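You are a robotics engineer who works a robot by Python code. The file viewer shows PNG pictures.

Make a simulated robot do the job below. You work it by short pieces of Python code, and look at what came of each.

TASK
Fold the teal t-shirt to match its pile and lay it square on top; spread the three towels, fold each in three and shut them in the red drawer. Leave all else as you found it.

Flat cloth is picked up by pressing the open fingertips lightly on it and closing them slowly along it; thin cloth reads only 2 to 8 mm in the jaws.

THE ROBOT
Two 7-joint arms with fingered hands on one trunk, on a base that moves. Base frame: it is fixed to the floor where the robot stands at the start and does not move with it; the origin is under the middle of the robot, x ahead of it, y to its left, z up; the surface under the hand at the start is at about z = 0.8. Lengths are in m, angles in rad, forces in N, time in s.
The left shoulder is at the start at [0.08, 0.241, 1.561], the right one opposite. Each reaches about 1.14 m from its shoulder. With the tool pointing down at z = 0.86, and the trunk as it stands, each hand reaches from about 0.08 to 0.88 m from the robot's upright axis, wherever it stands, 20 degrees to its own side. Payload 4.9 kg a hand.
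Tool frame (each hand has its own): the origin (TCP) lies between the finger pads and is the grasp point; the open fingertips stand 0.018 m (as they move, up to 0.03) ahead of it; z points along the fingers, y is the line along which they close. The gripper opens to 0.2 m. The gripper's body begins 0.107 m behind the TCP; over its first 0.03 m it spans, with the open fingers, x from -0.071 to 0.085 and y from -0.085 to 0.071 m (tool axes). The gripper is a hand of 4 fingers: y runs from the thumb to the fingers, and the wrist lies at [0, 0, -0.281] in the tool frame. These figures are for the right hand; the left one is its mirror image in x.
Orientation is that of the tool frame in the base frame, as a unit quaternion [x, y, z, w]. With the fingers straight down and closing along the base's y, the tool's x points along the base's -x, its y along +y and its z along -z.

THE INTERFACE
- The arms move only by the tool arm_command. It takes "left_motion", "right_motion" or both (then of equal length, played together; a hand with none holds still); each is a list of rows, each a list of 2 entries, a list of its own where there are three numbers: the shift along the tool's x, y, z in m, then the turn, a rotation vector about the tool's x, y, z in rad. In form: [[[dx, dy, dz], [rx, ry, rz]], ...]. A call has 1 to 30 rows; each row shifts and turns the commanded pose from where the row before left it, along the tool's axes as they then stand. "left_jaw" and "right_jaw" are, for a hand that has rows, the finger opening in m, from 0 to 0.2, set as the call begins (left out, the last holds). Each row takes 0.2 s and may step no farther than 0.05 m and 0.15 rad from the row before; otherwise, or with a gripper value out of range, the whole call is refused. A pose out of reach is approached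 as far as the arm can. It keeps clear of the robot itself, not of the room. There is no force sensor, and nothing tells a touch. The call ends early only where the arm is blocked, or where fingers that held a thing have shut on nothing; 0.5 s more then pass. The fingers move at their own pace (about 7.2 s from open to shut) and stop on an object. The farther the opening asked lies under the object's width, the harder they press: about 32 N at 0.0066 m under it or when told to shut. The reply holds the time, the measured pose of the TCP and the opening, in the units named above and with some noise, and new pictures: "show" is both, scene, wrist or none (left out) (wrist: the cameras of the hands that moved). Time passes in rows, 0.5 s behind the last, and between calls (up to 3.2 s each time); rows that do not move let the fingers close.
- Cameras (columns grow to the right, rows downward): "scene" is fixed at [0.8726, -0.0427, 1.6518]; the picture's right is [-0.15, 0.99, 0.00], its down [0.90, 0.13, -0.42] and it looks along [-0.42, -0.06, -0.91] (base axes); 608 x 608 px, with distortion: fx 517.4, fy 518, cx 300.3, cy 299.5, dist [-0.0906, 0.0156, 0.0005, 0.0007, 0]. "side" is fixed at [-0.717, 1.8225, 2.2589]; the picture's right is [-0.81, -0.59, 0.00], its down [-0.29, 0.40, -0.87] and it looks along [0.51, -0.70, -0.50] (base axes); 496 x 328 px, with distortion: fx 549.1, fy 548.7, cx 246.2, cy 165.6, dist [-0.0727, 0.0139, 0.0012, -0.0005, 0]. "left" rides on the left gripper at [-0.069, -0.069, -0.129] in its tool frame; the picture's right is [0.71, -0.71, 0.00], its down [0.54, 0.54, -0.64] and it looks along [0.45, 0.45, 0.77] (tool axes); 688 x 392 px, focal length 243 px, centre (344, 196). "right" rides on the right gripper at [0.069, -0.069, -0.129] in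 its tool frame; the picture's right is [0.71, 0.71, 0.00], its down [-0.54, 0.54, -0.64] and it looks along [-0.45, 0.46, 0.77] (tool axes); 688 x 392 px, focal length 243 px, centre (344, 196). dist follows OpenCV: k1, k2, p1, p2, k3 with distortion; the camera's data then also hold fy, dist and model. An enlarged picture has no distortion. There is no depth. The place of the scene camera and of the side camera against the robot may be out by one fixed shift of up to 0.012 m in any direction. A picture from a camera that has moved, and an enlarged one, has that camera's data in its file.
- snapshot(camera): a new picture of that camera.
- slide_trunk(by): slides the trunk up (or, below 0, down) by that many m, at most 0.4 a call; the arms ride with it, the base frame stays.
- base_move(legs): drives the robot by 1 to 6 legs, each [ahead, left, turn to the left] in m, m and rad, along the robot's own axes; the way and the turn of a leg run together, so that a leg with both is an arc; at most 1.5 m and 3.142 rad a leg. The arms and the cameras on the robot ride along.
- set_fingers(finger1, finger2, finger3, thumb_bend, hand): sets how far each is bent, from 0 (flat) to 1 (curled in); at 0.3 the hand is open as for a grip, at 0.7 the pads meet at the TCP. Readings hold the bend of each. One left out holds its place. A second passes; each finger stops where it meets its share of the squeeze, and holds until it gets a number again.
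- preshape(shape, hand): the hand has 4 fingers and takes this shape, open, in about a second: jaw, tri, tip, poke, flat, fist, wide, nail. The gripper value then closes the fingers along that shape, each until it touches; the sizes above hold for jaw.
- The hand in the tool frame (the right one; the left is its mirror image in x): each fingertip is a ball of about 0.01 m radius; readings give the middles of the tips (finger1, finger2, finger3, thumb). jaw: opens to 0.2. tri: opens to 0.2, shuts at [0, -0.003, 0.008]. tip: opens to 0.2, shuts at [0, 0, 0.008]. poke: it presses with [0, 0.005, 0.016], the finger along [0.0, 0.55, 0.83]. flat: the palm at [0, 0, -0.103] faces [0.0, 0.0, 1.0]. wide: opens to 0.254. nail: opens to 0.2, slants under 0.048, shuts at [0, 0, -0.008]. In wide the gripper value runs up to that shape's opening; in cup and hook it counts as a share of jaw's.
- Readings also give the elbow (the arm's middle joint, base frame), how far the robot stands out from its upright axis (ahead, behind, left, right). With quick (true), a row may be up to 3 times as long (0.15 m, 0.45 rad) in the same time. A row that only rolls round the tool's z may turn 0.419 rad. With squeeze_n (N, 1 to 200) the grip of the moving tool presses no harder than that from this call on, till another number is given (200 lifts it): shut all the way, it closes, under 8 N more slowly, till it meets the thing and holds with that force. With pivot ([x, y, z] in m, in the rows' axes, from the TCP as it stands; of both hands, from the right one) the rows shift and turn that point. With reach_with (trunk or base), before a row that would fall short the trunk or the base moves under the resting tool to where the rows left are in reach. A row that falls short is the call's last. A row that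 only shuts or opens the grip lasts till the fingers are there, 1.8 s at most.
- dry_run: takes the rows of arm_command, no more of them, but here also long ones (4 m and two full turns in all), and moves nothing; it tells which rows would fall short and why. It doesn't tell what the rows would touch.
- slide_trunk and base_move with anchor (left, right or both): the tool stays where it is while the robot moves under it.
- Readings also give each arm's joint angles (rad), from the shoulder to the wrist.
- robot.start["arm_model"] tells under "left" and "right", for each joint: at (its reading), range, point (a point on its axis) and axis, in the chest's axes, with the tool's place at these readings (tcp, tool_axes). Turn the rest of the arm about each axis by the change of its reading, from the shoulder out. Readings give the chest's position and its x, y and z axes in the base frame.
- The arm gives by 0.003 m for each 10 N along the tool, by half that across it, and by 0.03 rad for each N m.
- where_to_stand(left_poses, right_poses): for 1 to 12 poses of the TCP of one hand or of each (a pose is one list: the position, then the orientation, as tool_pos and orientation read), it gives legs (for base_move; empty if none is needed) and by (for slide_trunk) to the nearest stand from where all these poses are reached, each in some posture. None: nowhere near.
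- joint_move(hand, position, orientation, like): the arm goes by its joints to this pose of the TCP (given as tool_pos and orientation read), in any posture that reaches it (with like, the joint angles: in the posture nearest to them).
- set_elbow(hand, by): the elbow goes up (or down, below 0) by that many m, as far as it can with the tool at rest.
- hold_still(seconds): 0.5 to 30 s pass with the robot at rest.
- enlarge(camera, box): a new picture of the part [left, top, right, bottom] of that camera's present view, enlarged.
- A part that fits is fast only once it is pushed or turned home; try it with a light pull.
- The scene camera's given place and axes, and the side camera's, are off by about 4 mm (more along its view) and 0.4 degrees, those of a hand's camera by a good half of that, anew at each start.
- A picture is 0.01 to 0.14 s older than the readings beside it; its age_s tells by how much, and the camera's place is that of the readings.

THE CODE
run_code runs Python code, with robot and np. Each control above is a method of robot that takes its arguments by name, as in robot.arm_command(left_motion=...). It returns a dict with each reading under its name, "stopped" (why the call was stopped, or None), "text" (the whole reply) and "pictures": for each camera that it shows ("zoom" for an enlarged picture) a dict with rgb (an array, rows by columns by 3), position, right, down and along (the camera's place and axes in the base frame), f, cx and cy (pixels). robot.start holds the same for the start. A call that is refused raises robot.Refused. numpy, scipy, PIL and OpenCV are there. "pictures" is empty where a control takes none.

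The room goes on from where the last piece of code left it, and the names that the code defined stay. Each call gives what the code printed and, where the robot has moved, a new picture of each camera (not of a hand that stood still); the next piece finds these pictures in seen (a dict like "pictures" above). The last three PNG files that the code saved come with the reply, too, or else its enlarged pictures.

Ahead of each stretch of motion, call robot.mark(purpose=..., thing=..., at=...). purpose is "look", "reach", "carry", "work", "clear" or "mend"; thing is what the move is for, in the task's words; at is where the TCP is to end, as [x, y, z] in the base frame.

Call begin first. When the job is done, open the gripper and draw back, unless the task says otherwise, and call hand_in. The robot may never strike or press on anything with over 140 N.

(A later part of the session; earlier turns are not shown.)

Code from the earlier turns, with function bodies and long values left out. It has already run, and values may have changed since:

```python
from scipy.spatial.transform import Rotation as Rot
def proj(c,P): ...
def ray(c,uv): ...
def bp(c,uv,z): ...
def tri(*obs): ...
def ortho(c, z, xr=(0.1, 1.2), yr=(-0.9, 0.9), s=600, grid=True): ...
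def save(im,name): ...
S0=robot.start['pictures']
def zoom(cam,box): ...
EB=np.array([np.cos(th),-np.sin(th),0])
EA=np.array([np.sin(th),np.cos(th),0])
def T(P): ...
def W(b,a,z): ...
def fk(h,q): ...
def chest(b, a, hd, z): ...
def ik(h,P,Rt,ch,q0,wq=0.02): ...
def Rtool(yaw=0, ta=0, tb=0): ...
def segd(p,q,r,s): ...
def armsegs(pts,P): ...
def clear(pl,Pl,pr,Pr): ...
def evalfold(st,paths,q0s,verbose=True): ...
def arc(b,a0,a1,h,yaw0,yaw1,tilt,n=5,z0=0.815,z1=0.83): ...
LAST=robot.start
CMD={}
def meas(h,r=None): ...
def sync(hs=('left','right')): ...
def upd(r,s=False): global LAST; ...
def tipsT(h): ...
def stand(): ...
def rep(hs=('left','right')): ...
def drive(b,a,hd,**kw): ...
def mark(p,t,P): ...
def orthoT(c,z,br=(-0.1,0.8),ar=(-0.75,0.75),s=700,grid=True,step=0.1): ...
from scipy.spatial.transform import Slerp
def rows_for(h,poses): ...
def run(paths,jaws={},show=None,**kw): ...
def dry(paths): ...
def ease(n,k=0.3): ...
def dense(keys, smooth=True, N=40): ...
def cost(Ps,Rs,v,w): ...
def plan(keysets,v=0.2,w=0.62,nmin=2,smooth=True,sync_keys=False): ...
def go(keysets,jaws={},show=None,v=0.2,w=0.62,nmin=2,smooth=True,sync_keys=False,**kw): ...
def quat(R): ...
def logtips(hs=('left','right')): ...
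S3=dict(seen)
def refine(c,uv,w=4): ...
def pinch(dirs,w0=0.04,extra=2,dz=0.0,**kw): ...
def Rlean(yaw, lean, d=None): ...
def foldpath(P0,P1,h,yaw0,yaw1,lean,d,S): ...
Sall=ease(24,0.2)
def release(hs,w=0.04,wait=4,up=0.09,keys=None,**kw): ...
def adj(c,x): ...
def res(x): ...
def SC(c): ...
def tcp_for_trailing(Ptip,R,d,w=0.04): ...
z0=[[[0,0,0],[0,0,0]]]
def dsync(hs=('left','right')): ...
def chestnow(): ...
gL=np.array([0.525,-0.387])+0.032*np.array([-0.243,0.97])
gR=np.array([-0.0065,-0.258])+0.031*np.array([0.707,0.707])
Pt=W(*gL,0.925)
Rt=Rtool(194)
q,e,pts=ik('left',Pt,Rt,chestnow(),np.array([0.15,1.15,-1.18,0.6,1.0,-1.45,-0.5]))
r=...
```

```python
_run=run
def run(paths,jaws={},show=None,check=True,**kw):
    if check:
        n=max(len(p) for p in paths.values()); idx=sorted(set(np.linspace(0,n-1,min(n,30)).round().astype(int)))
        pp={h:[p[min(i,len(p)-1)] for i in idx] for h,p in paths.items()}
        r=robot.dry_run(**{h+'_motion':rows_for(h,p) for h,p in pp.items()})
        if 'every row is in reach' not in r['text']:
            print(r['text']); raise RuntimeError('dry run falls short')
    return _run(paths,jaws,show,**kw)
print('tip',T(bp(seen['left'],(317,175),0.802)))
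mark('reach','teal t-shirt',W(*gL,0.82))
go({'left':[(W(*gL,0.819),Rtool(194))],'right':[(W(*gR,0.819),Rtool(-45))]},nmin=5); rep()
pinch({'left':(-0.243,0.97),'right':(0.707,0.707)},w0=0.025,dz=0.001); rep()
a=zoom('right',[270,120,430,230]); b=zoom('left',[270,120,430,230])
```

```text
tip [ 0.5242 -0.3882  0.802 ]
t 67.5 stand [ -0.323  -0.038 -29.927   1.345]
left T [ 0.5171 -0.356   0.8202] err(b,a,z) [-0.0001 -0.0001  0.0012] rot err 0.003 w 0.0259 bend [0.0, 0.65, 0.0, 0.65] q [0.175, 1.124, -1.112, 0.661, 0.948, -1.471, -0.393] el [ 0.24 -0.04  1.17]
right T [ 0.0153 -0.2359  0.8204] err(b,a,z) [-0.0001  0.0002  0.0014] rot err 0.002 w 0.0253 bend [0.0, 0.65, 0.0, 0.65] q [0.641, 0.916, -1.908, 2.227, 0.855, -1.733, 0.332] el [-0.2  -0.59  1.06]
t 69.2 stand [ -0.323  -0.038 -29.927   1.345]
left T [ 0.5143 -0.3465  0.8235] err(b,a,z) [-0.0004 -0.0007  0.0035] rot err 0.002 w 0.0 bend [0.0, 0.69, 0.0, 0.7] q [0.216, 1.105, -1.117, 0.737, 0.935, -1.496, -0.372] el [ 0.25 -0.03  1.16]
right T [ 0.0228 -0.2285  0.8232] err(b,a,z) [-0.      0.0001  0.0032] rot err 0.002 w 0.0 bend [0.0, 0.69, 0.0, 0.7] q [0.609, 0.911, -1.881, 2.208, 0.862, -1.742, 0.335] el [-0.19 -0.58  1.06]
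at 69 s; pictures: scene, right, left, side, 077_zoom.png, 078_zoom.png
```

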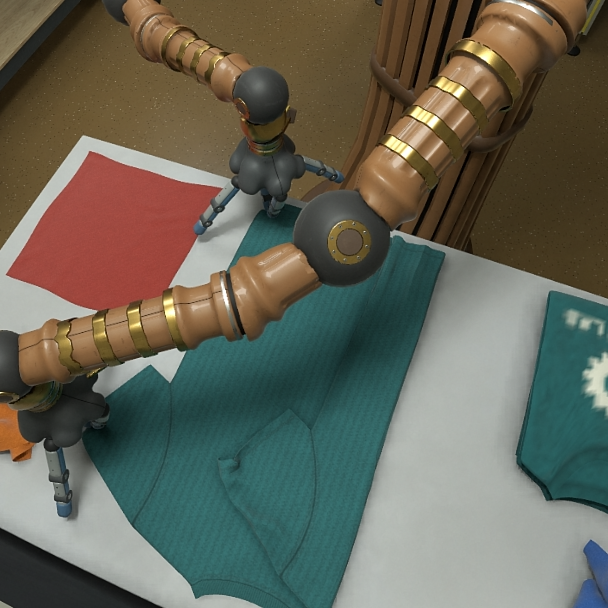

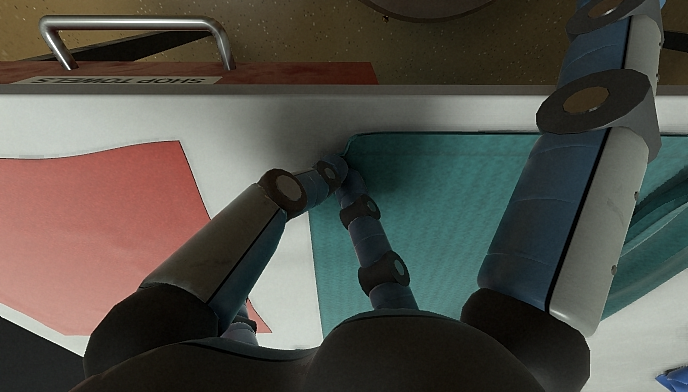

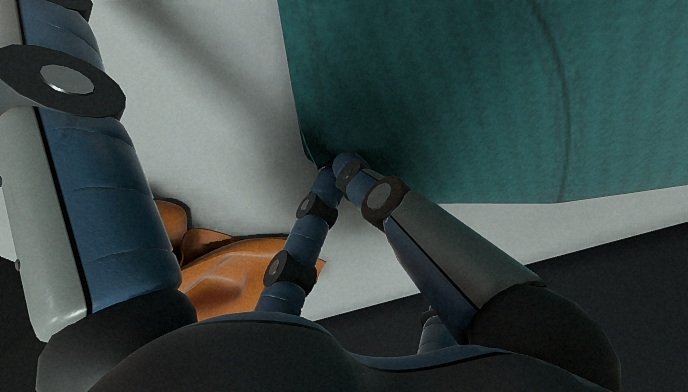

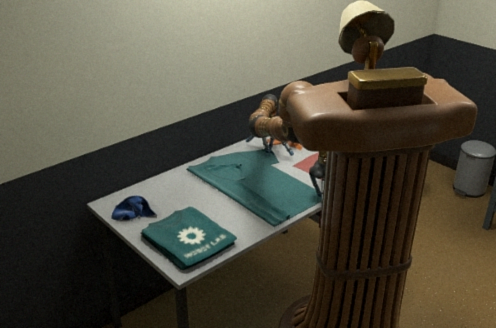

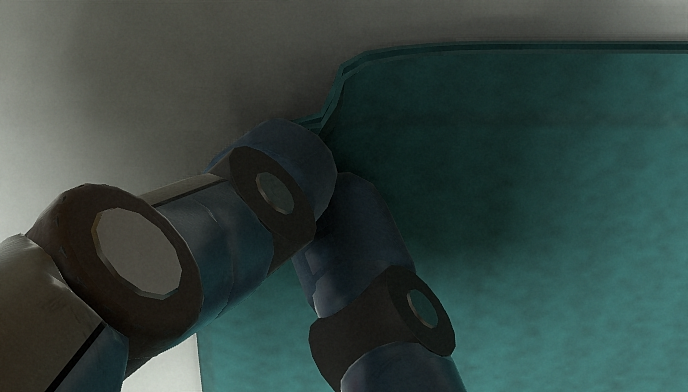

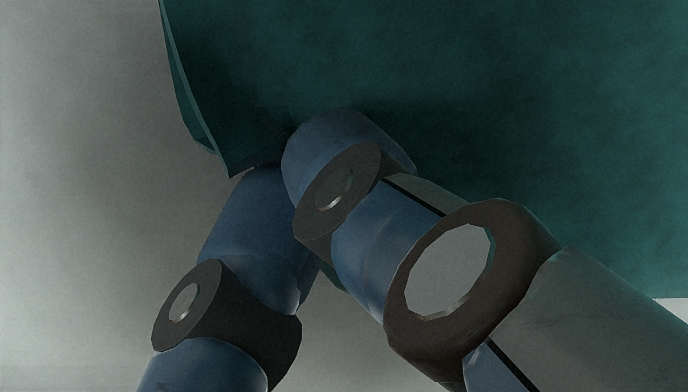

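```python
FR=dict(right=(CMD['right'][0]+[0,0,0.003],W(0.018,-0.116,0.829),0.045,-45,45,20,(0,1)),
        left=(CMD['left'][0]+[0,0,0.003],W(0.515,-0.008,0.832),0.135,194,166,20,(0,1)))
mark('work','teal t-shirt',FR['left'][1])
dry({h:foldpath(*FR[h],Sall) for h in FR})
run({h:foldpath(*FR[h],0.35*ease(10)) for h in FR}); rep()
```

```text
every row is in reach
left fingertips at the last pose, as now bent (base frame): [[0.689, -0.021, 0.841], [0.817, -0.083, 0.819], [0.94, -0.143, 0.838], [0.822, -0.072, 0.824]]
right fingertips at the last pose, as now bent (base frame): [[0.192, -0.159, 0.837], [0.305, -0.074, 0.82], [0.429, -0.007, 0.837], [0.312, -0.084, 0.817]]
t 72.0 stand [ -0.323  -0.038 -29.927   1.345]
left T [ 0.5139 -0.2537  0.9462] err(b,a,z) [-0.0008 -0.0001  0.0005] rot err 0.006 w 0.0 bend [0.15, 0.7, 0.15, 0.7] q [0.442, 1.164, -1.154, 1.124, 0.962, -1.838, -0.436] el [0.28 0.06 1.18]
right T [ 0.0216 -0.1978  0.8645] err(b,a,z) [ 0.0001  0.0001 -0.0002] rot err 0.004 w 0.0 bend [0.15, 0.7, 0.16, 0.7] q [0.576, 1.021, -1.855, 2.286, 0.988, -1.611, -0.117] el [-0.16 -0.6   1.1 ]
at 72 s; pictures: scene, right, left, side
```

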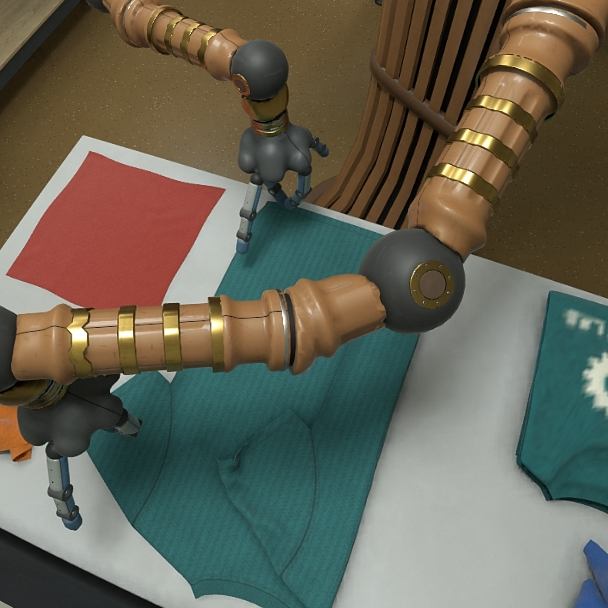

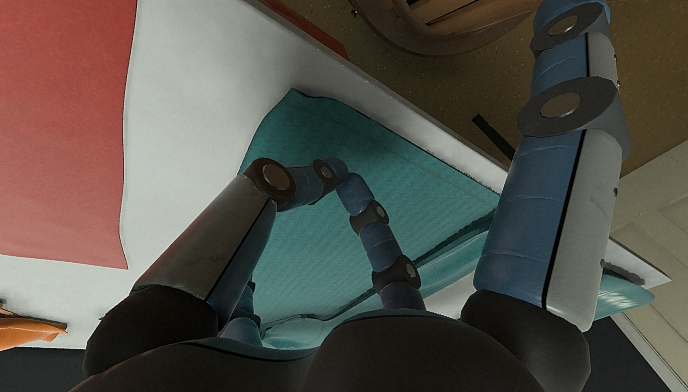

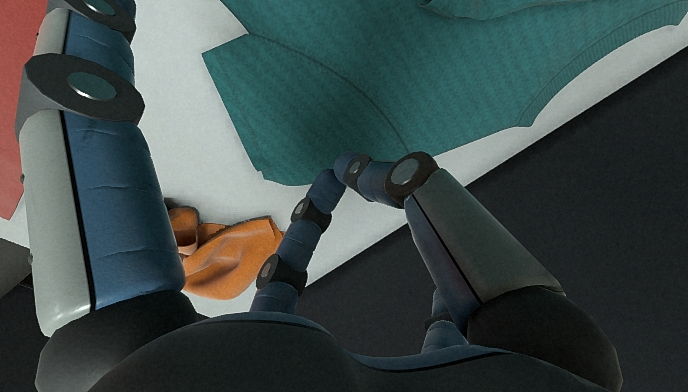

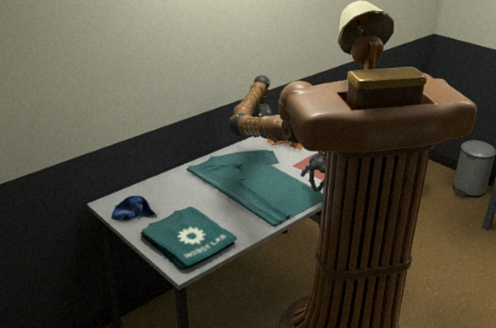

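```python
S9=dict(seen)
a=zoom('right',[220,70,380,180]); b=zoom('left',[190,100,350,210])
save(np.hstack([orthoT(S9['left'],0.803,(0.35,0.7),(-0.45,-0.15),1500,step=0.05),orthoT(S9['right'],0.803,(-0.1,0.25),(-0.35,-0.05),1500,step=0.05)]),'o2.png'); save(a['rgb'],'z1.png'); save(b['rgb'],'z2.png')
```

```text
at 72 s; pictures: o2.png, z1.png, z2.png
```

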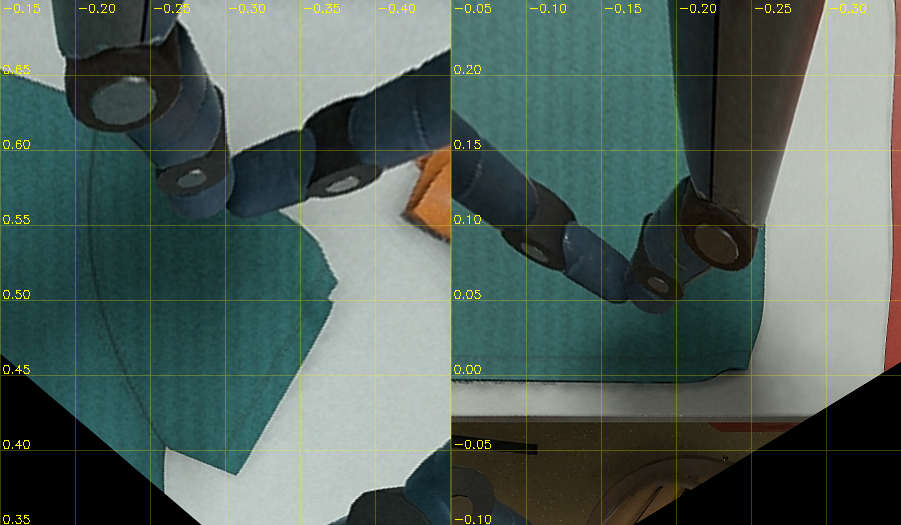

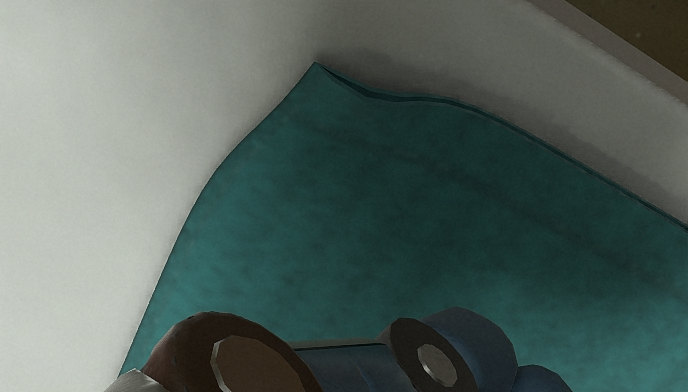

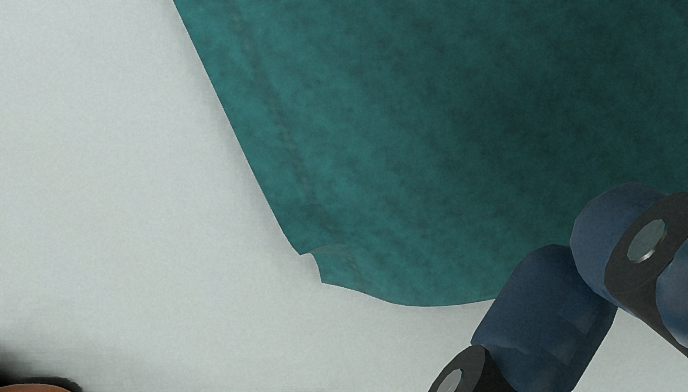

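```python
gL=np.array([0.512,-0.335]); gR=np.array([0.003,-0.248])+0.039*np.array([0.707,0.707])
mark('mend','teal t-shirt',W(*gL,0.82))
go({'left':[(W(*gL,0.86),Rtool(185)),(W(*gL,0.828),Rtool(185))],'right':[(W(*gR,0.85),Rtool(-45)),(W(*gR,0.828),Rtool(-45))]},jaws={'left':0.042,'right':0.042},nmin=10)
go({'left':[(W(*gL,0.8185),Rtool(185))],'right':[(W(*gR,0.8185),Rtool(-45))]},nmin=3); rep()
pinch({'left':(-0.087,0.996),'right':(0.707,0.707)},w0=0.042,dz=0.0005,extra=3); rep()
a=zoom('right',[270,120,430,230]); b=zoom('left',[270,120,430,230])
```

```text
t 75.5 stand [ -0.323  -0.038 -29.927   1.344]
left T [ 0.512  -0.3351  0.8203] err(b,a,z) [-0.     -0.0001  0.0018] rot err 0.005 w 0.0428 bend [0.0, 0.62, 0.0, 0.61] q [0.255, 1.08, -1.117, 0.806, 0.913, -1.518, -0.515] el [ 0.25 -0.01  1.15]
right T [ 0.0314 -0.2202  0.8203] err(b,a,z) [0.0008 0.0002 0.0018] rot err 0.008 w 0.0435 bend [0.0, 0.62, 0.0, 0.61] q [0.555, 0.967, -1.887, 2.185, 0.904, -1.682, 0.379] el [-0.17 -0.59  1.08]
t 78.2 stand [ -0.323  -0.038 -29.927   1.344]
left T [ 0.5101 -0.3162  0.8219] err(b,a,z) [-0.0003 -0.0001  0.0029] rot err 0.004 w 0.0 bend [0.18, 0.69, 0.19, 0.7] q [0.323, 1.066, -1.157, 0.895, 0.927, -1.538, -0.49] el [0.25 0.01 1.14]
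right T [ 0.0445 -0.2071  0.8201] err(b,a,z) [ 0.0005 -0.0001  0.0011] rot err 0.005 w 0.0 bend [0.17, 0.71, 0.17, 0.7] q [0.503, 0.956, -1.854, 2.147, 0.911, -1.689, 0.384] el [-0.15 -0.57  1.08]
at 78 s; pictures: scene, right, left, side, 092_zoom.png, 093_zoom.png
```

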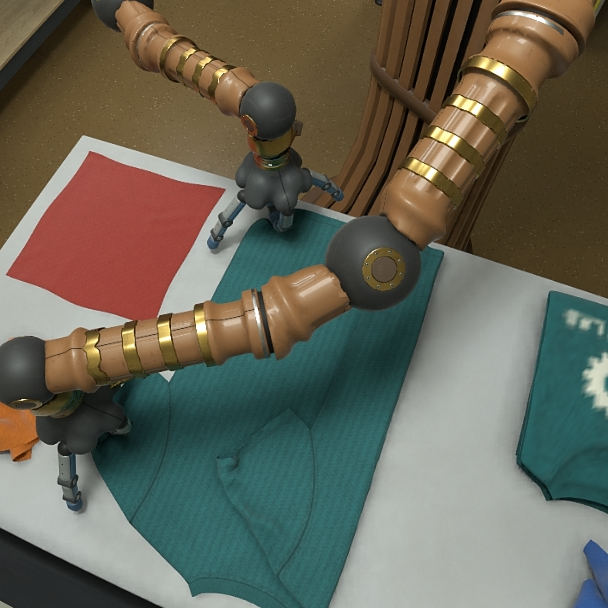

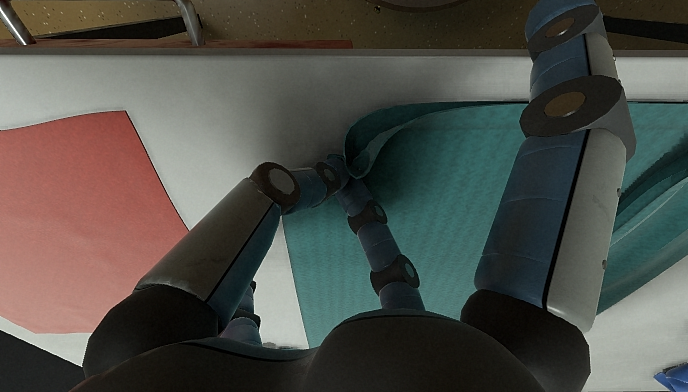

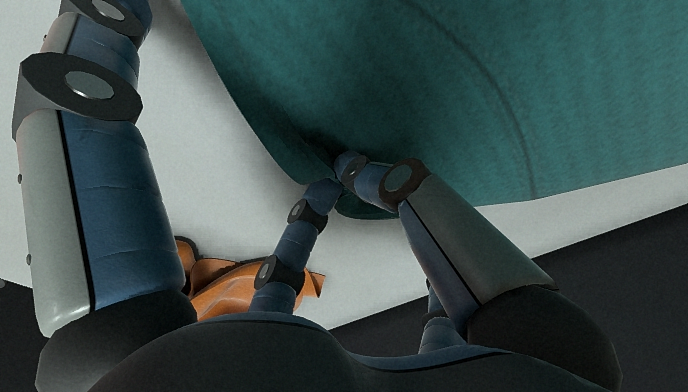

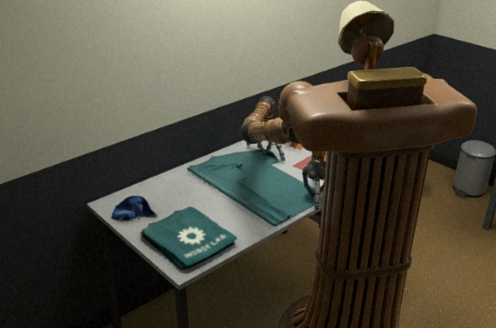

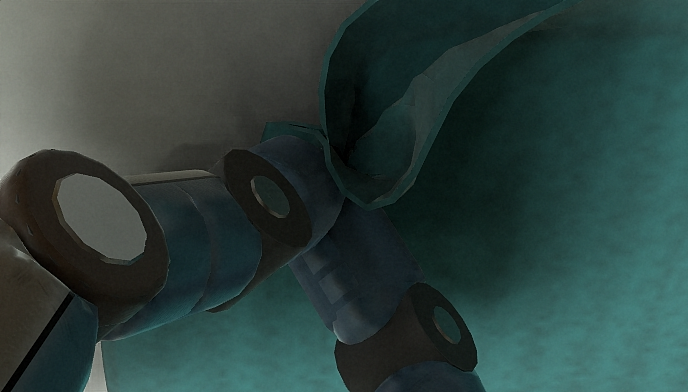

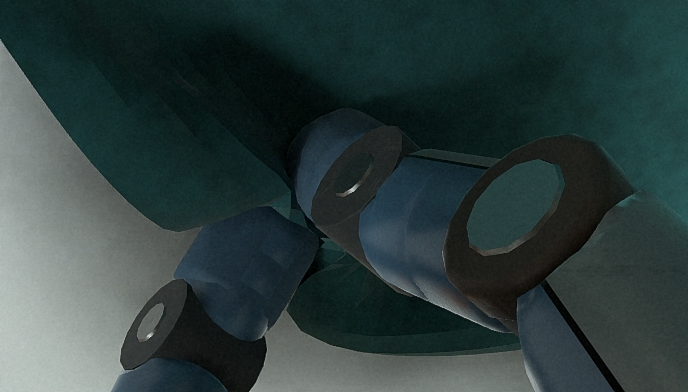

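```python
FR=dict(right=(CMD['right'][0]+[0,0,0.003],W(0.036,-0.126,0.832),0.032,-45,10,28,(0,-1)),
        left=(CMD['left'][0]+[0,0,0.003],W(0.508,-0.010,0.838),0.125,185,175,45,(0,-1)))
mark('work','teal t-shirt',FR['left'][1])
dry({h:foldpath(*FR[h],Sall) for h in FR})
run({h:foldpath(*FR[h],0.3*ease(8)) for h in FR}); rep()
```

```text
every row is in reach
left fingertips at the last pose, as now bent (base frame): [[0.691, -0.044, 0.837], [0.806, -0.095, 0.84], [0.928, -0.119, 0.836], [0.81, -0.083, 0.826]]
right fingertips at the last pose, as now bent (base frame): [[0.198, -0.089, 0.832], [0.325, -0.092, 0.823], [0.453, -0.099, 0.832], [0.325, -0.103, 0.828]]
t 81.2 stand [ -0.323  -0.038 -29.927   1.345]
left T [ 0.5093 -0.2536  0.9264] err(b,a,z) [-0.0006 -0.0006 -0.    ] rot err 0.003 w 0.0 bend [0.26, 0.69, 0.26, 0.7] q [0.634, 0.991, -1.079, 1.363, 0.988, -1.639, -0.515] el [0.26 0.14 1.12]
right T [ 0.0433 -0.1895  0.8498] err(b,a,z) [ 0.001   0.0008 -0.0001] rot err 0.005 w 0.0032 bend [0.23, 0.71, 0.23, 0.7] q [0.291, 1.107, -1.824, 2.107, 1.082, -1.747, 0.272] el [-0.07 -0.55  1.14]
at 81 s; pictures: scene, right, left, side
```

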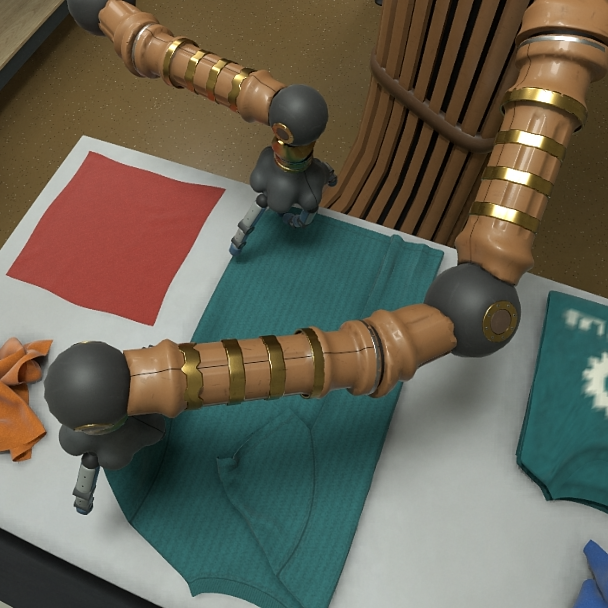

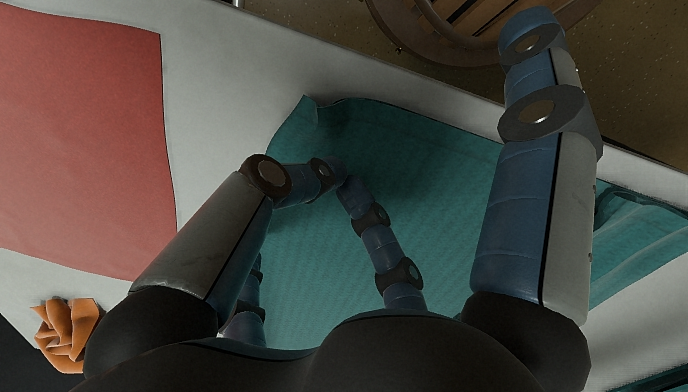

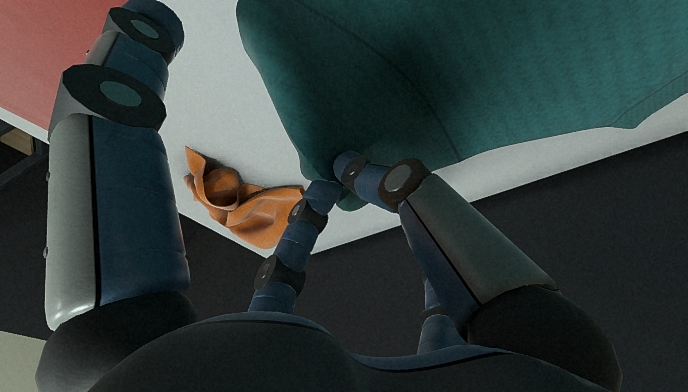

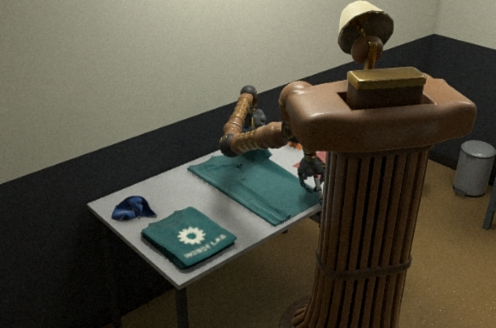

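```python
S10=dict(seen); print(LAST['right_fingertips'])
a=zoom('right',[230,70,430,200])
save(np.hstack([orthoT(SC(S10['scene']),0.803,(-0.1,0.25),(-0.35,-0.05),1500,step=0.05),orthoT(S10['right'],0.803,(-0.1,0.25),(-0.35,-0.05),1500,step=0.05)]),'o2.png'); save(a['rgb'],'z1.png')
```

```text
[[0.121, -0.0005, 0.0041], [0.0002, 0.0092, 0.0058], [-0.1203, 0.0, 0.0041], [0.0, -0.0085, 0.0074]]
at 84 s; pictures: o2.png, z1.png
```

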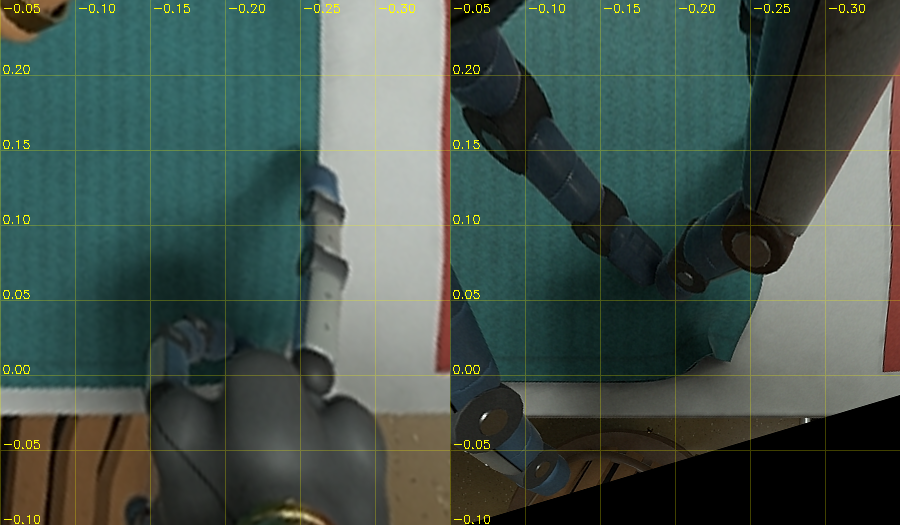

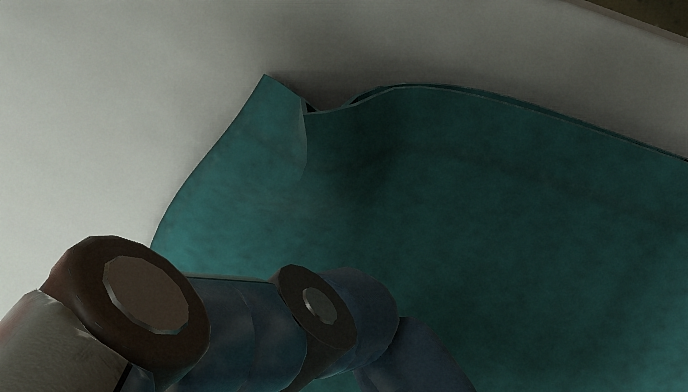

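```python
gR=np.array([0.034,-0.2125])
mark('mend','teal t-shirt',W(*gR,0.82))
go({'right':[(W(*gR,0.85),Rtool(-10)),(W(*gR,0.830),Rtool(0))]},jaws={'right':0.045},nmin=9)
go({'right':[(W(*gR,0.818),Rtool(0))]},nmin=3); rep(('right',))
b=zoom('right',[270,120,430,230])
pinch({'right':(0,1)},w0=0.045,extra=3); rep(('right',)); print(LAST['right_fingertips'])
a=zoom('right',[270,120,430,230])
```

```text
t 87.7 stand [ -0.323  -0.038 -29.927   1.345]
right T [ 0.0348 -0.2115  0.8201] err(b,a,z) [0.0008 0.001  0.0021] rot err 0.007 w 0.0454 bend [0.0, 0.61, 0.0, 0.61] q [0.442, 1.166, -1.969, 2.168, 1.018, -1.496, -0.262] el [-0.11 -0.6   1.15]
t 90.4 stand [ -0.323  -0.038 -29.927   1.345]
right T [ 0.035  -0.1915  0.8205] err(b,a,z) [0.001  0.0005 0.0025] rot err 0.006 w 0.0 bend [0.17, 0.7, 0.15, 0.7] q [0.393, 1.148, -1.951, 2.159, 1.012, -1.517, -0.227] el [-0.1  -0.58  1.15]
[[0.1288, 0.0007, -0.0008], [0.0015, 0.0099, 0.0074], [-0.1311, 0.0003, -0.0012], [-0.0003, -0.0098, 0.0086]]
at 90 s; pictures: scene, right, side, 104_zoom.png, 107_zoom.png
```

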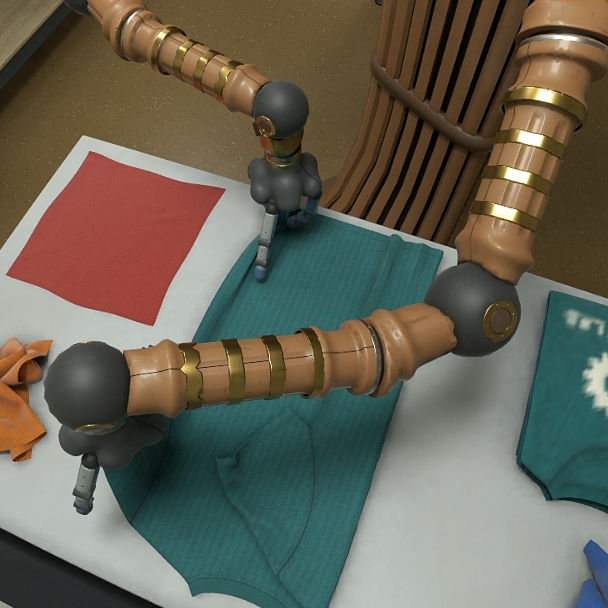

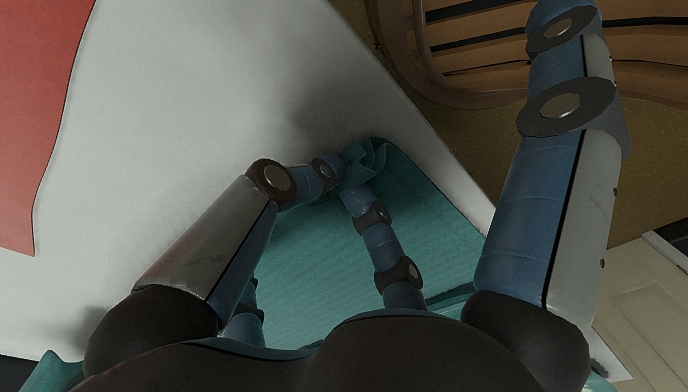

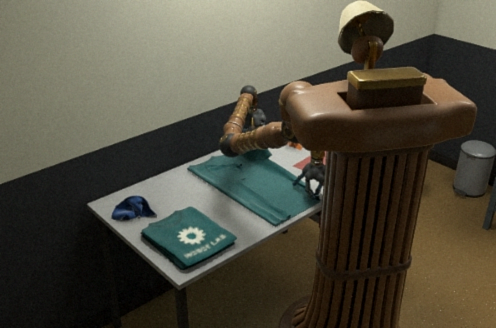

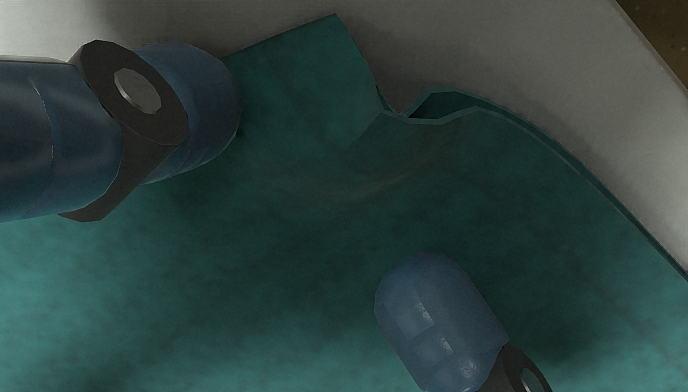

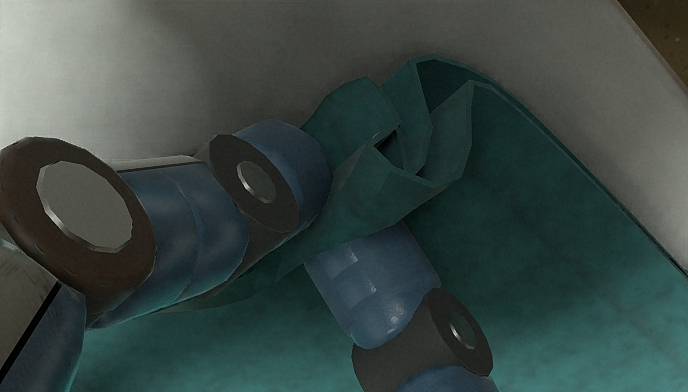

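```python
FR['right']=(CMD['right'][0]+[0,0,0.003],W(0.033,-0.124,0.832),0.028,0,0,28,(0,-1))
mark('work','teal t-shirt',FR['left'][1])
e=ease(18,0.25)
run({'right':foldpath(*FR['right'],e),'left':foldpath(*FR['left'],0.3+0.7*e)}); rep()
S11=robot.snapshot(camera='scene')['pictures']['scene']
save(orthoT(SC(S11),0.805,(-0.1,0.8),(-0.5,0.4),1000,step=0.05),'o1.png')
```

```text
t 94.7 stand [ -0.323  -0.038 -29.927   1.344]
left T [ 0.5077 -0.0108  0.8384] err(b,a,z) [-0.0003 -0.0008  0.0004] rot err 0.001 w 0.0 bend [0.26, 0.68, 0.26, 0.7] q [1.196, 0.66, -0.977, 1.363, 1.304, -1.546, -1.309] el [0.12 0.29 1.  ]
right T [ 0.0335 -0.1238  0.8325] err(b,a,z) [0.0005 0.0002 0.0005] rot err 0.003 w 0.0 bend [0.26, 0.7, 0.26, 0.7] q [-0.209, 1.323, -1.997, 1.92, 1.241, -1.759, 0.145] el [ 0.05 -0.38  1.22]
at 95 s; pictures: scene, right, left, side, o1.png
```

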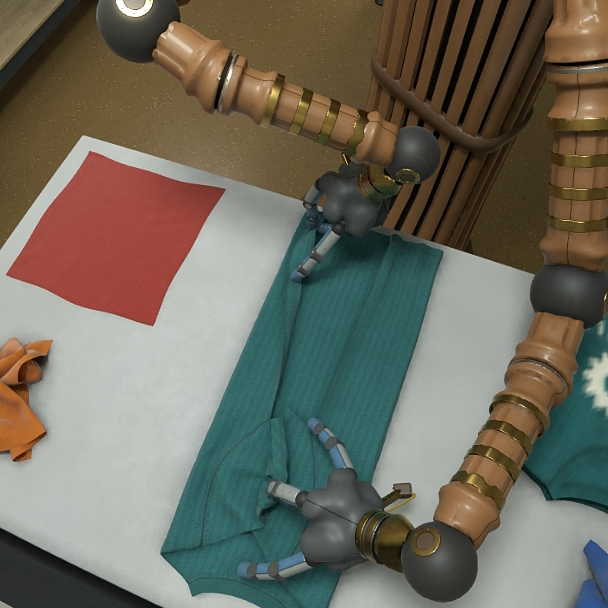

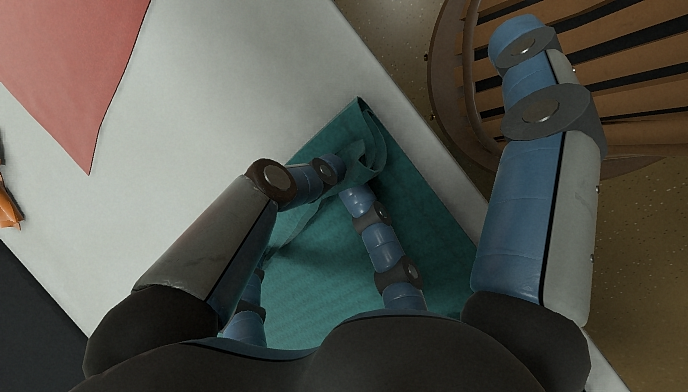

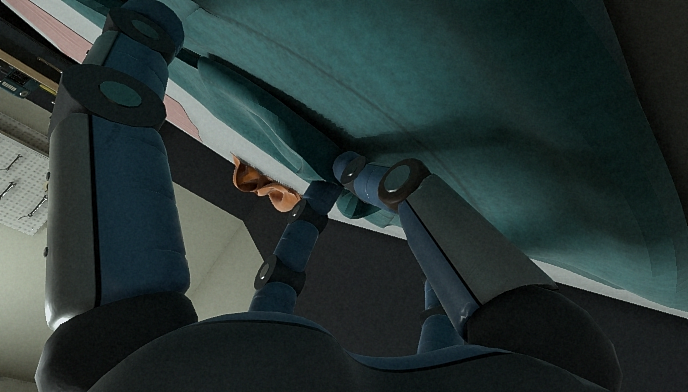

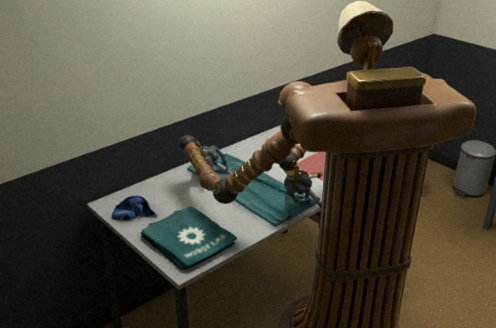

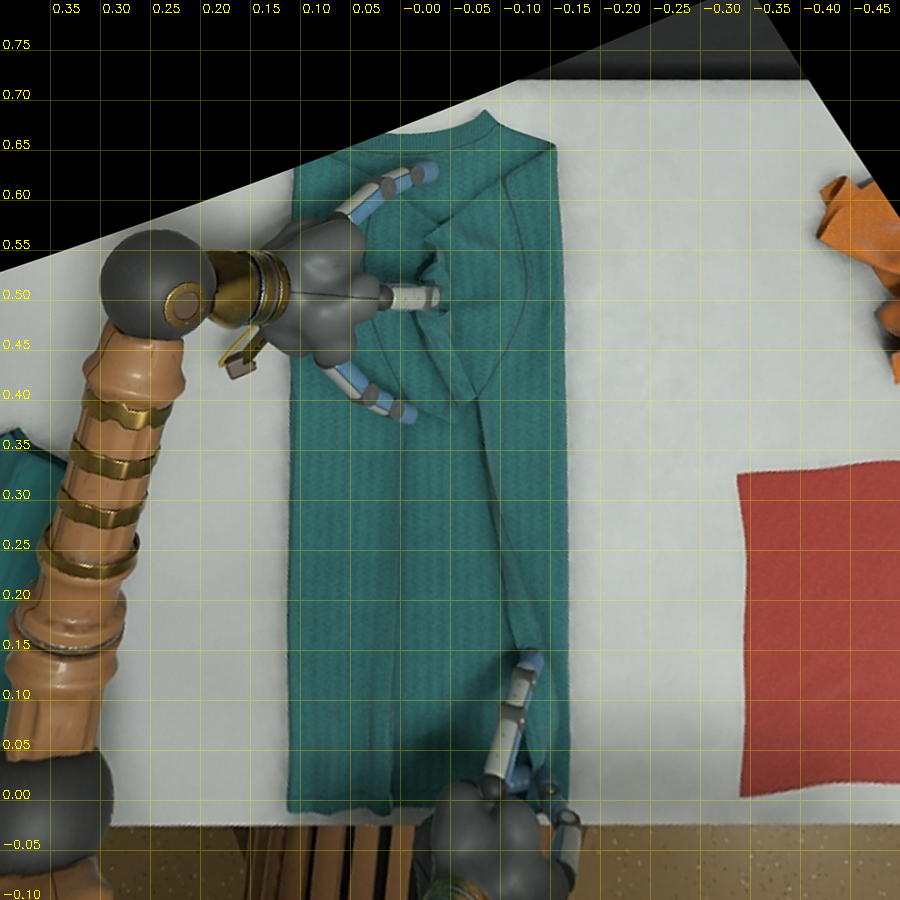

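```python
go({'right':[(W(0.033,-0.106,0.832),CMD['right'][1])]},v=0.06,nmin=3)
def sweep_release(h,d,yaw,zb,L,w=0.04,lean=12,n_open=8,n_sw=8,rise=0.06):
    # d: direction of travel; the trailing tip stays put while the pinch opens and the hand rights itself, then brushes forward
    P0,R0=CMD[h]; v=d[0]*EB+d[1]*EA; sg=-np.sign(R0[:,1]@v)
    tip0=P0+R0@np.array([0,sg*0.01,0.008]); R1=Rlean(yaw,lean,d); sl=Slerp([0,1],Rot.from_matrix([R0,R1])); out=[]
    tip1=tip0.copy(); tip1[2]=zb+0.01
    for i,s in enumerate(ease(n_open,0.15)):
        R=sl(s).as_matrix(); wi=min(w,0.028*0.2*(i+1)); tip=tip0+(tip1-tip0)*s
        out.append((tip-R@np.array([0,sg*(0.01+wi/2),0.008]),R))
    Pe=out[-1][0]
    for s in ease(n_sw,0.25):
        out.append((Pe+v*L*s+np.array([0,0,rise*max(0,(s-0.8)/0.2)**2*0.3]),R1))
    Pe=out[-1][0]
    for s in ease(3): out.append((Pe+np.array([0,0,rise*s])+v*0.01*s,R1))
    return out
mark('clear','teal t-shirt',W(0.5,0.1,0.92))
pr=sweep_release('right',(0,1),0,0.814,0.075); pl=sweep_release('left',(-0.1,0.995),185,0.816,0.09)
run({'right':pr,'left':pl},{'left':0.04,'right':0.04}); rep()
S12=robot.snapshot(camera='scene')['pictures']['scene']
save(orthoT(SC(S12),0.805,(-0.1,0.8),(-0.5,0.4),1000,step=0.05),'o1.png')
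```

```text
t 100.1 stand [ -0.324  -0.038 -29.927   1.345]
left T [0.4942 0.1038 0.9178] err(b,a,z) [-0.0003 -0.0006 -0.0003] rot err 0.006 w 0.0409 bend [0.0, 0.62, 0.0, 0.62] q [1.197, 1.244, -1.576, 1.646, 1.131, -1.766, -0.531] el [0.22 0.36 1.2 ]
right T [ 0.0328 -0.0061  0.9159] err(b,a,z) [-0.0002 -0.0002 -0.0002] rot err 0.007 w 0.0406 bend [0.0, 0.62, 0.0, 0.62] q [0.031, 1.293, -1.782, 2.152, 1.208, -1.347, 0.058] el [ 0.01 -0.48  1.21]
at 100 s; pictures: scene, right, left, side, o1.png
```

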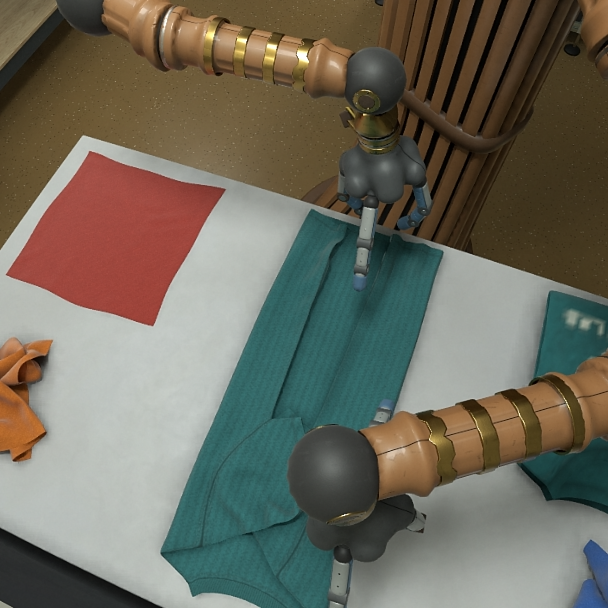

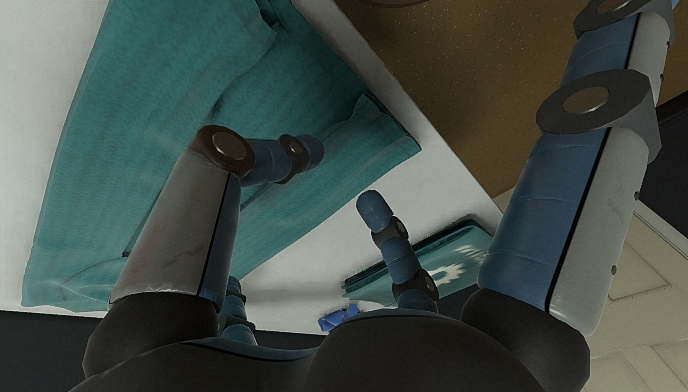

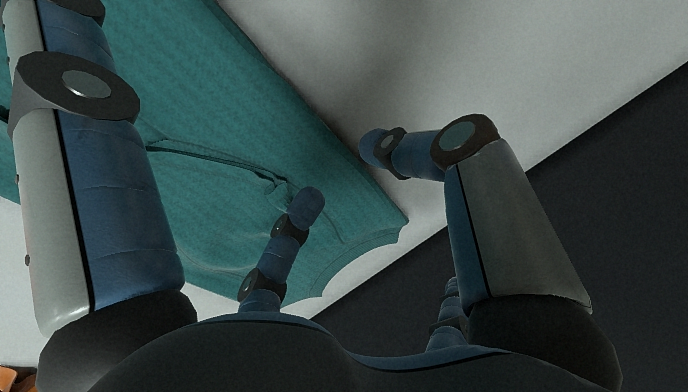

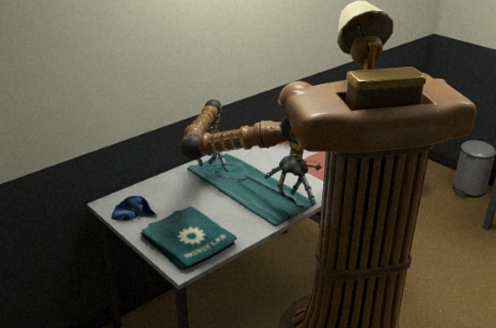

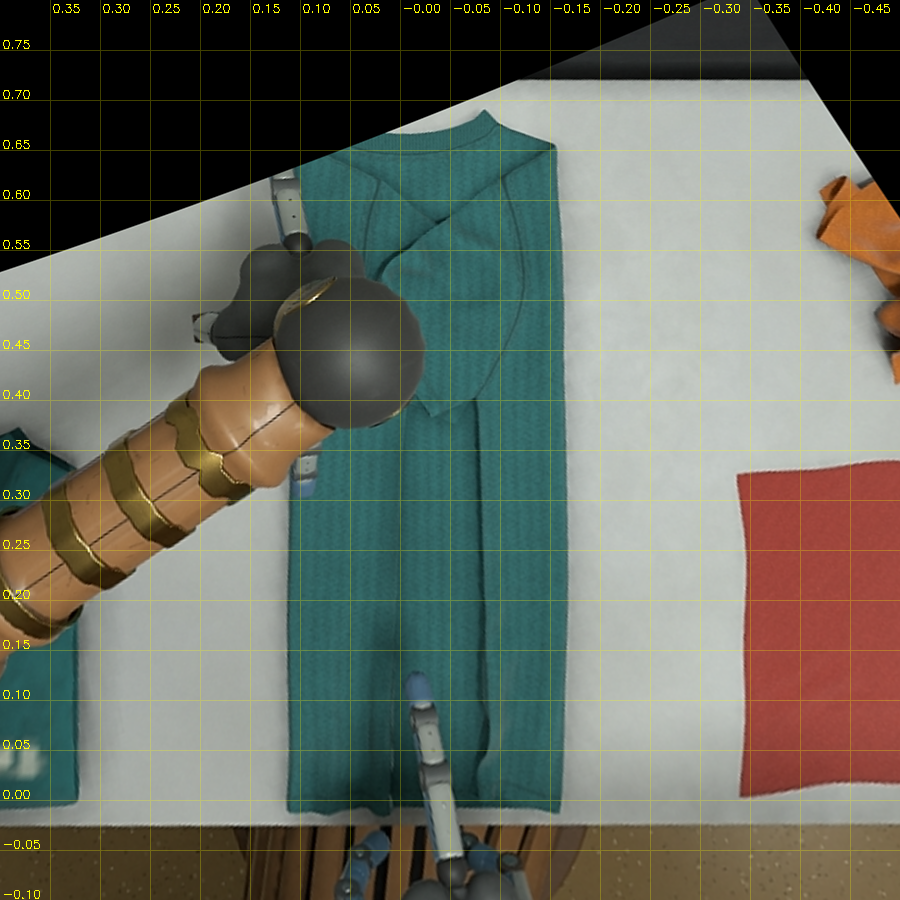

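```python
S12=dict(seen)
save(orthoT(S12['left'],0.806,(0.4,0.8),(-0.25,0.2),1600,step=0.05),'o1.png')
def pair(b,z,lean,aL=0.072,aR=-0.125,db=0.012):
    return {'left':(W(b+db,aL,z),Rlean(245,lean,(1,0))),'right':(W(b,aR,z),Rlean(65,lean,(1,0)))}
def evalseq(st,seq,q0):
    return evalfold(st,{h:[p[h] for p in seq] for h in('left','right')},q0)
q0={'left':np.array([0.6,1.1,-1.2,0.8,1.0,-1.5,0.3]),'right':np.array([0.6,1.1,-1.2,0.8,1.0,-1.5,-2.0])}
for st in [(-0.25,-0.025,0,1.30),(-0.25,-0.025,0,1.345)]:
    print(st); q=evalseq(st,[pair(0.625,0.823,0),pair(0.48,0.95,20),pair(0.33,1.08,40)],q0)
for st in [(-0.45,-0.025,0,1.345)]:
    print(st); evalseq(st,[pair(0.33,1.08,40),pair(0.17,0.95,40),pair(0.03,0.845,35),pair(0.0,0.845,-12),pair(-0.08,0.845,-12)],q)
```

```text
(-0.25, -0.025, 0, 1.3)
0 clr 0.197 l e0.000 q[ 0.11  1.21 -1.2   0.63  1.07 -1.49  0.03] el[0.25 0.22 1.16] r e0.000 q[ 0.17  1.18 -1.21  0.74  1.06 -1.51 -2.19] el[ 0.25 -0.3   1.15]
1 clr 0.196 l e0.000 q[ 0.64  0.98 -1.23  1.83  0.86 -1.69  0.48] el[0.16 0.41 1.06] r e0.000 q[ 0.53  1.09 -1.34  1.8   0.78 -1.87 -1.66] el[ 0.2  -0.43  1.11]
2 clr 0.192 l e0.000 q[ 0.84  0.87 -1.22  2.49  0.74 -1.83  0.69] el[0.09 0.45 1.02] r e0.000 q[ 0.53  1.56 -1.58  2.37  0.99 -2.   -0.99] el[ 0.24 -0.46  1.3 ]
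(-0.25, -0.025, 0, 1.345)
0 clr 0.197 l e0.000 q[ 0.05  1.19 -1.19  0.48  1.06 -1.4  -0.03] el[0.25 0.2  1.19] r e0.000 q[ 0.12  1.15 -1.21  0.63  1.05 -1.43 -2.24] el[ 0.25 -0.28  1.18]
1 clr 0.196 l e0.000 q[ 0.65  0.91 -1.26  1.8   0.79 -1.64  0.45] el[0.14 0.4  1.08] r e0.000 q[ 0.54  1.03 -1.38  1.78  0.71 -1.81 -1.68] el[ 0.18 -0.43  1.12]
2 clr 0.192 l e0.000 q[ 0.92  0.77 -1.33  2.48  0.63 -1.77  0.61] el[0.06 0.44 1.03] r e0.000 q[ 0.54  1.47 -1.66  2.36  0.86 -2.   -1.  ] el[ 0.23 -0.46  1.3 ]
(-0.45, -0.025, 0, 1.345)
0 clr 0.192 l e0.000 q[ 0.7   0.95 -1.16  1.94  0.73 -1.49  0.45] el[-0.06  0.43  1.1 ] r e0.000 q[ 0.5   1.52 -1.65  1.86  0.82 -1.67 -1.36] el[ 0.04 -0.44  1.32]
1 clr 0.192 l e0.000 q[ 1.12  0.74 -1.68  2.28  0.46 -1.43  0.55] el[-0.2   0.46  1.01] r e0.000 q[ 0.55  1.34 -1.9   2.18  0.6  -1.81 -1.04] el[ 0.02 -0.46  1.23]
2 clr 0.193 l e0.000 q[ 1.39  0.81 -2.23  2.41  0.22 -1.33  0.75] el[-0.28  0.51  1.02] r e0.000 q[ 0.56  1.17 -2.16  2.3   0.44 -1.87 -0.83] el[-0.01 -0.45  1.15]
3 clr 0.197 l e0.000 q[ 0.77  0.88 -1.69  2.05  1.06 -1.93  0.85] el[-0.1   0.42  1.06] r e0.000 q[ 0.89  1.02 -1.82  2.12  1.19 -1.63 -1.42] el[-0.1  -0.53  1.1 ]
4 clr 0.197 l e0.000 q[ 0.87  0.84 -1.83  2.23  1.02 -1.96  0.98] el[-0.13  0.44  1.04] r e0.000 q[ 0.98  1.   -1.95  2.3   1.11 -1.64 -1.29] el[-0.13 -0.55  1.09]
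at 100 s; pictures: o1.png
```

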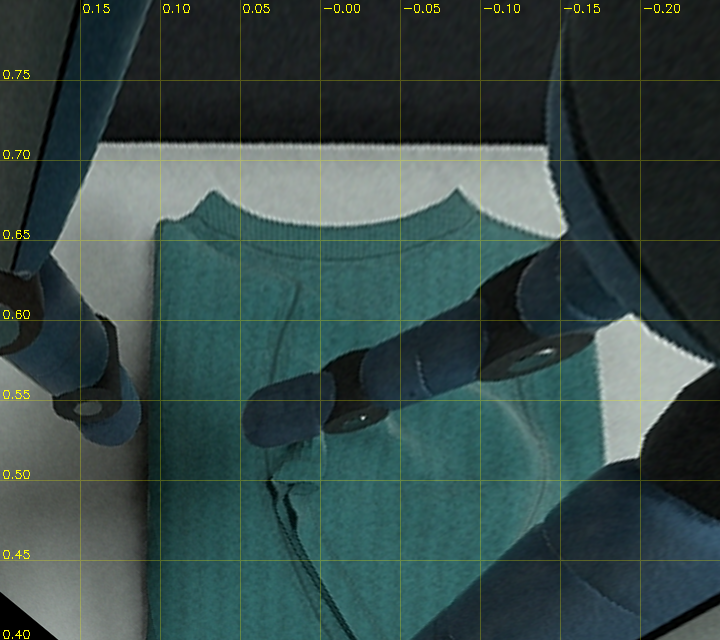

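```python
def axisdist(c,uv,xy):
    d=ray(c,uv); o=np.asarray(c['position']); dh=d[:2]/np.linalg.norm(d[:2]); w=np.array(xy)-o[:2]
    t=(w@dh)/np.linalg.norm(d[:2]); return round(float(dh[0]*w[1]-dh[1]*w[0]),3),'z',round(float(o[2]+t*d[2]),2)
for uv in [(303,150),(299,195),(303,60),(462,100),(440,200),(483,45)]: print('h12',uv,axisdist(SC(S0['scene']),uv,(0.0012,0.0047)))
for uv in [(345,100),(337,180),(502,130),(478,220)]: print('h30',uv,axisdist(SC(S3['scene']),uv,(0.0057,0.1304)))
xy=LAST['robot x, y, heading'][:2]
for uv in [(383,30),(375,110),(530,130),(490,220)]: print('h-30',uv,axisdist(SC(S12['scene']),uv,xy))
for uv in [(328,200),(318,260),(421,200),(408,270)]: print('side h-30',uv,axisdist(S12['side'],uv,xy))
for uv in [(364,150),(352,240),(432,150),(415,240)]: print('side h12',uv,axisdist(S0['side'],uv,(0.0012,0.0047)))
```

```text
h12 (303, 150) (-0.174, 'z', 0.7)
h12 (299, 195) (-0.184, 'z', 0.52)
h12 (303, 60) (-0.175, 'z', 0.96)
h12 (462, 100) (0.155, 'z', 0.91)
h12 (440, 200) (0.187, 'z', 0.6)
h12 (483, 45) (0.158, 'z', 1.05)
h30 (345, 100) (-0.21, 'z', 0.85)
h30 (337, 180) (-0.21, 'z', 0.58)
h30 (502, 130) (0.131, 'z', 0.86)
h30 (478, 220) (0.174, 'z', 0.57)
h-30 (383, 30) (-0.09, 'z', 1.02)
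h-30 (375, 110) (-0.08, 'z', 0.81)
h-30 (530, 130) (0.243, 'z', 0.91)
h-30 (490, 220) (0.261, 'z', 0.61)
side h-30 (328, 200) (-0.126, 'z', 1.03)
side h-30 (318, 260) (-0.146, 'z', 0.72)
side h-30 (421, 200) (0.232, 'z', 1.1)
side h-30 (408, 270) (0.235, 'z', 0.75)
side h12 (364, 150) (-0.023, 'z', 1.24)
side h12 (352, 240) (-0.027, 'z', 0.79)
side h12 (432, 150) (0.23, 'z', 1.29)
side h12 (415, 240) (0.231, 'z', 0.86)
at 100 s; pictures: none, as the robot has not moved
```

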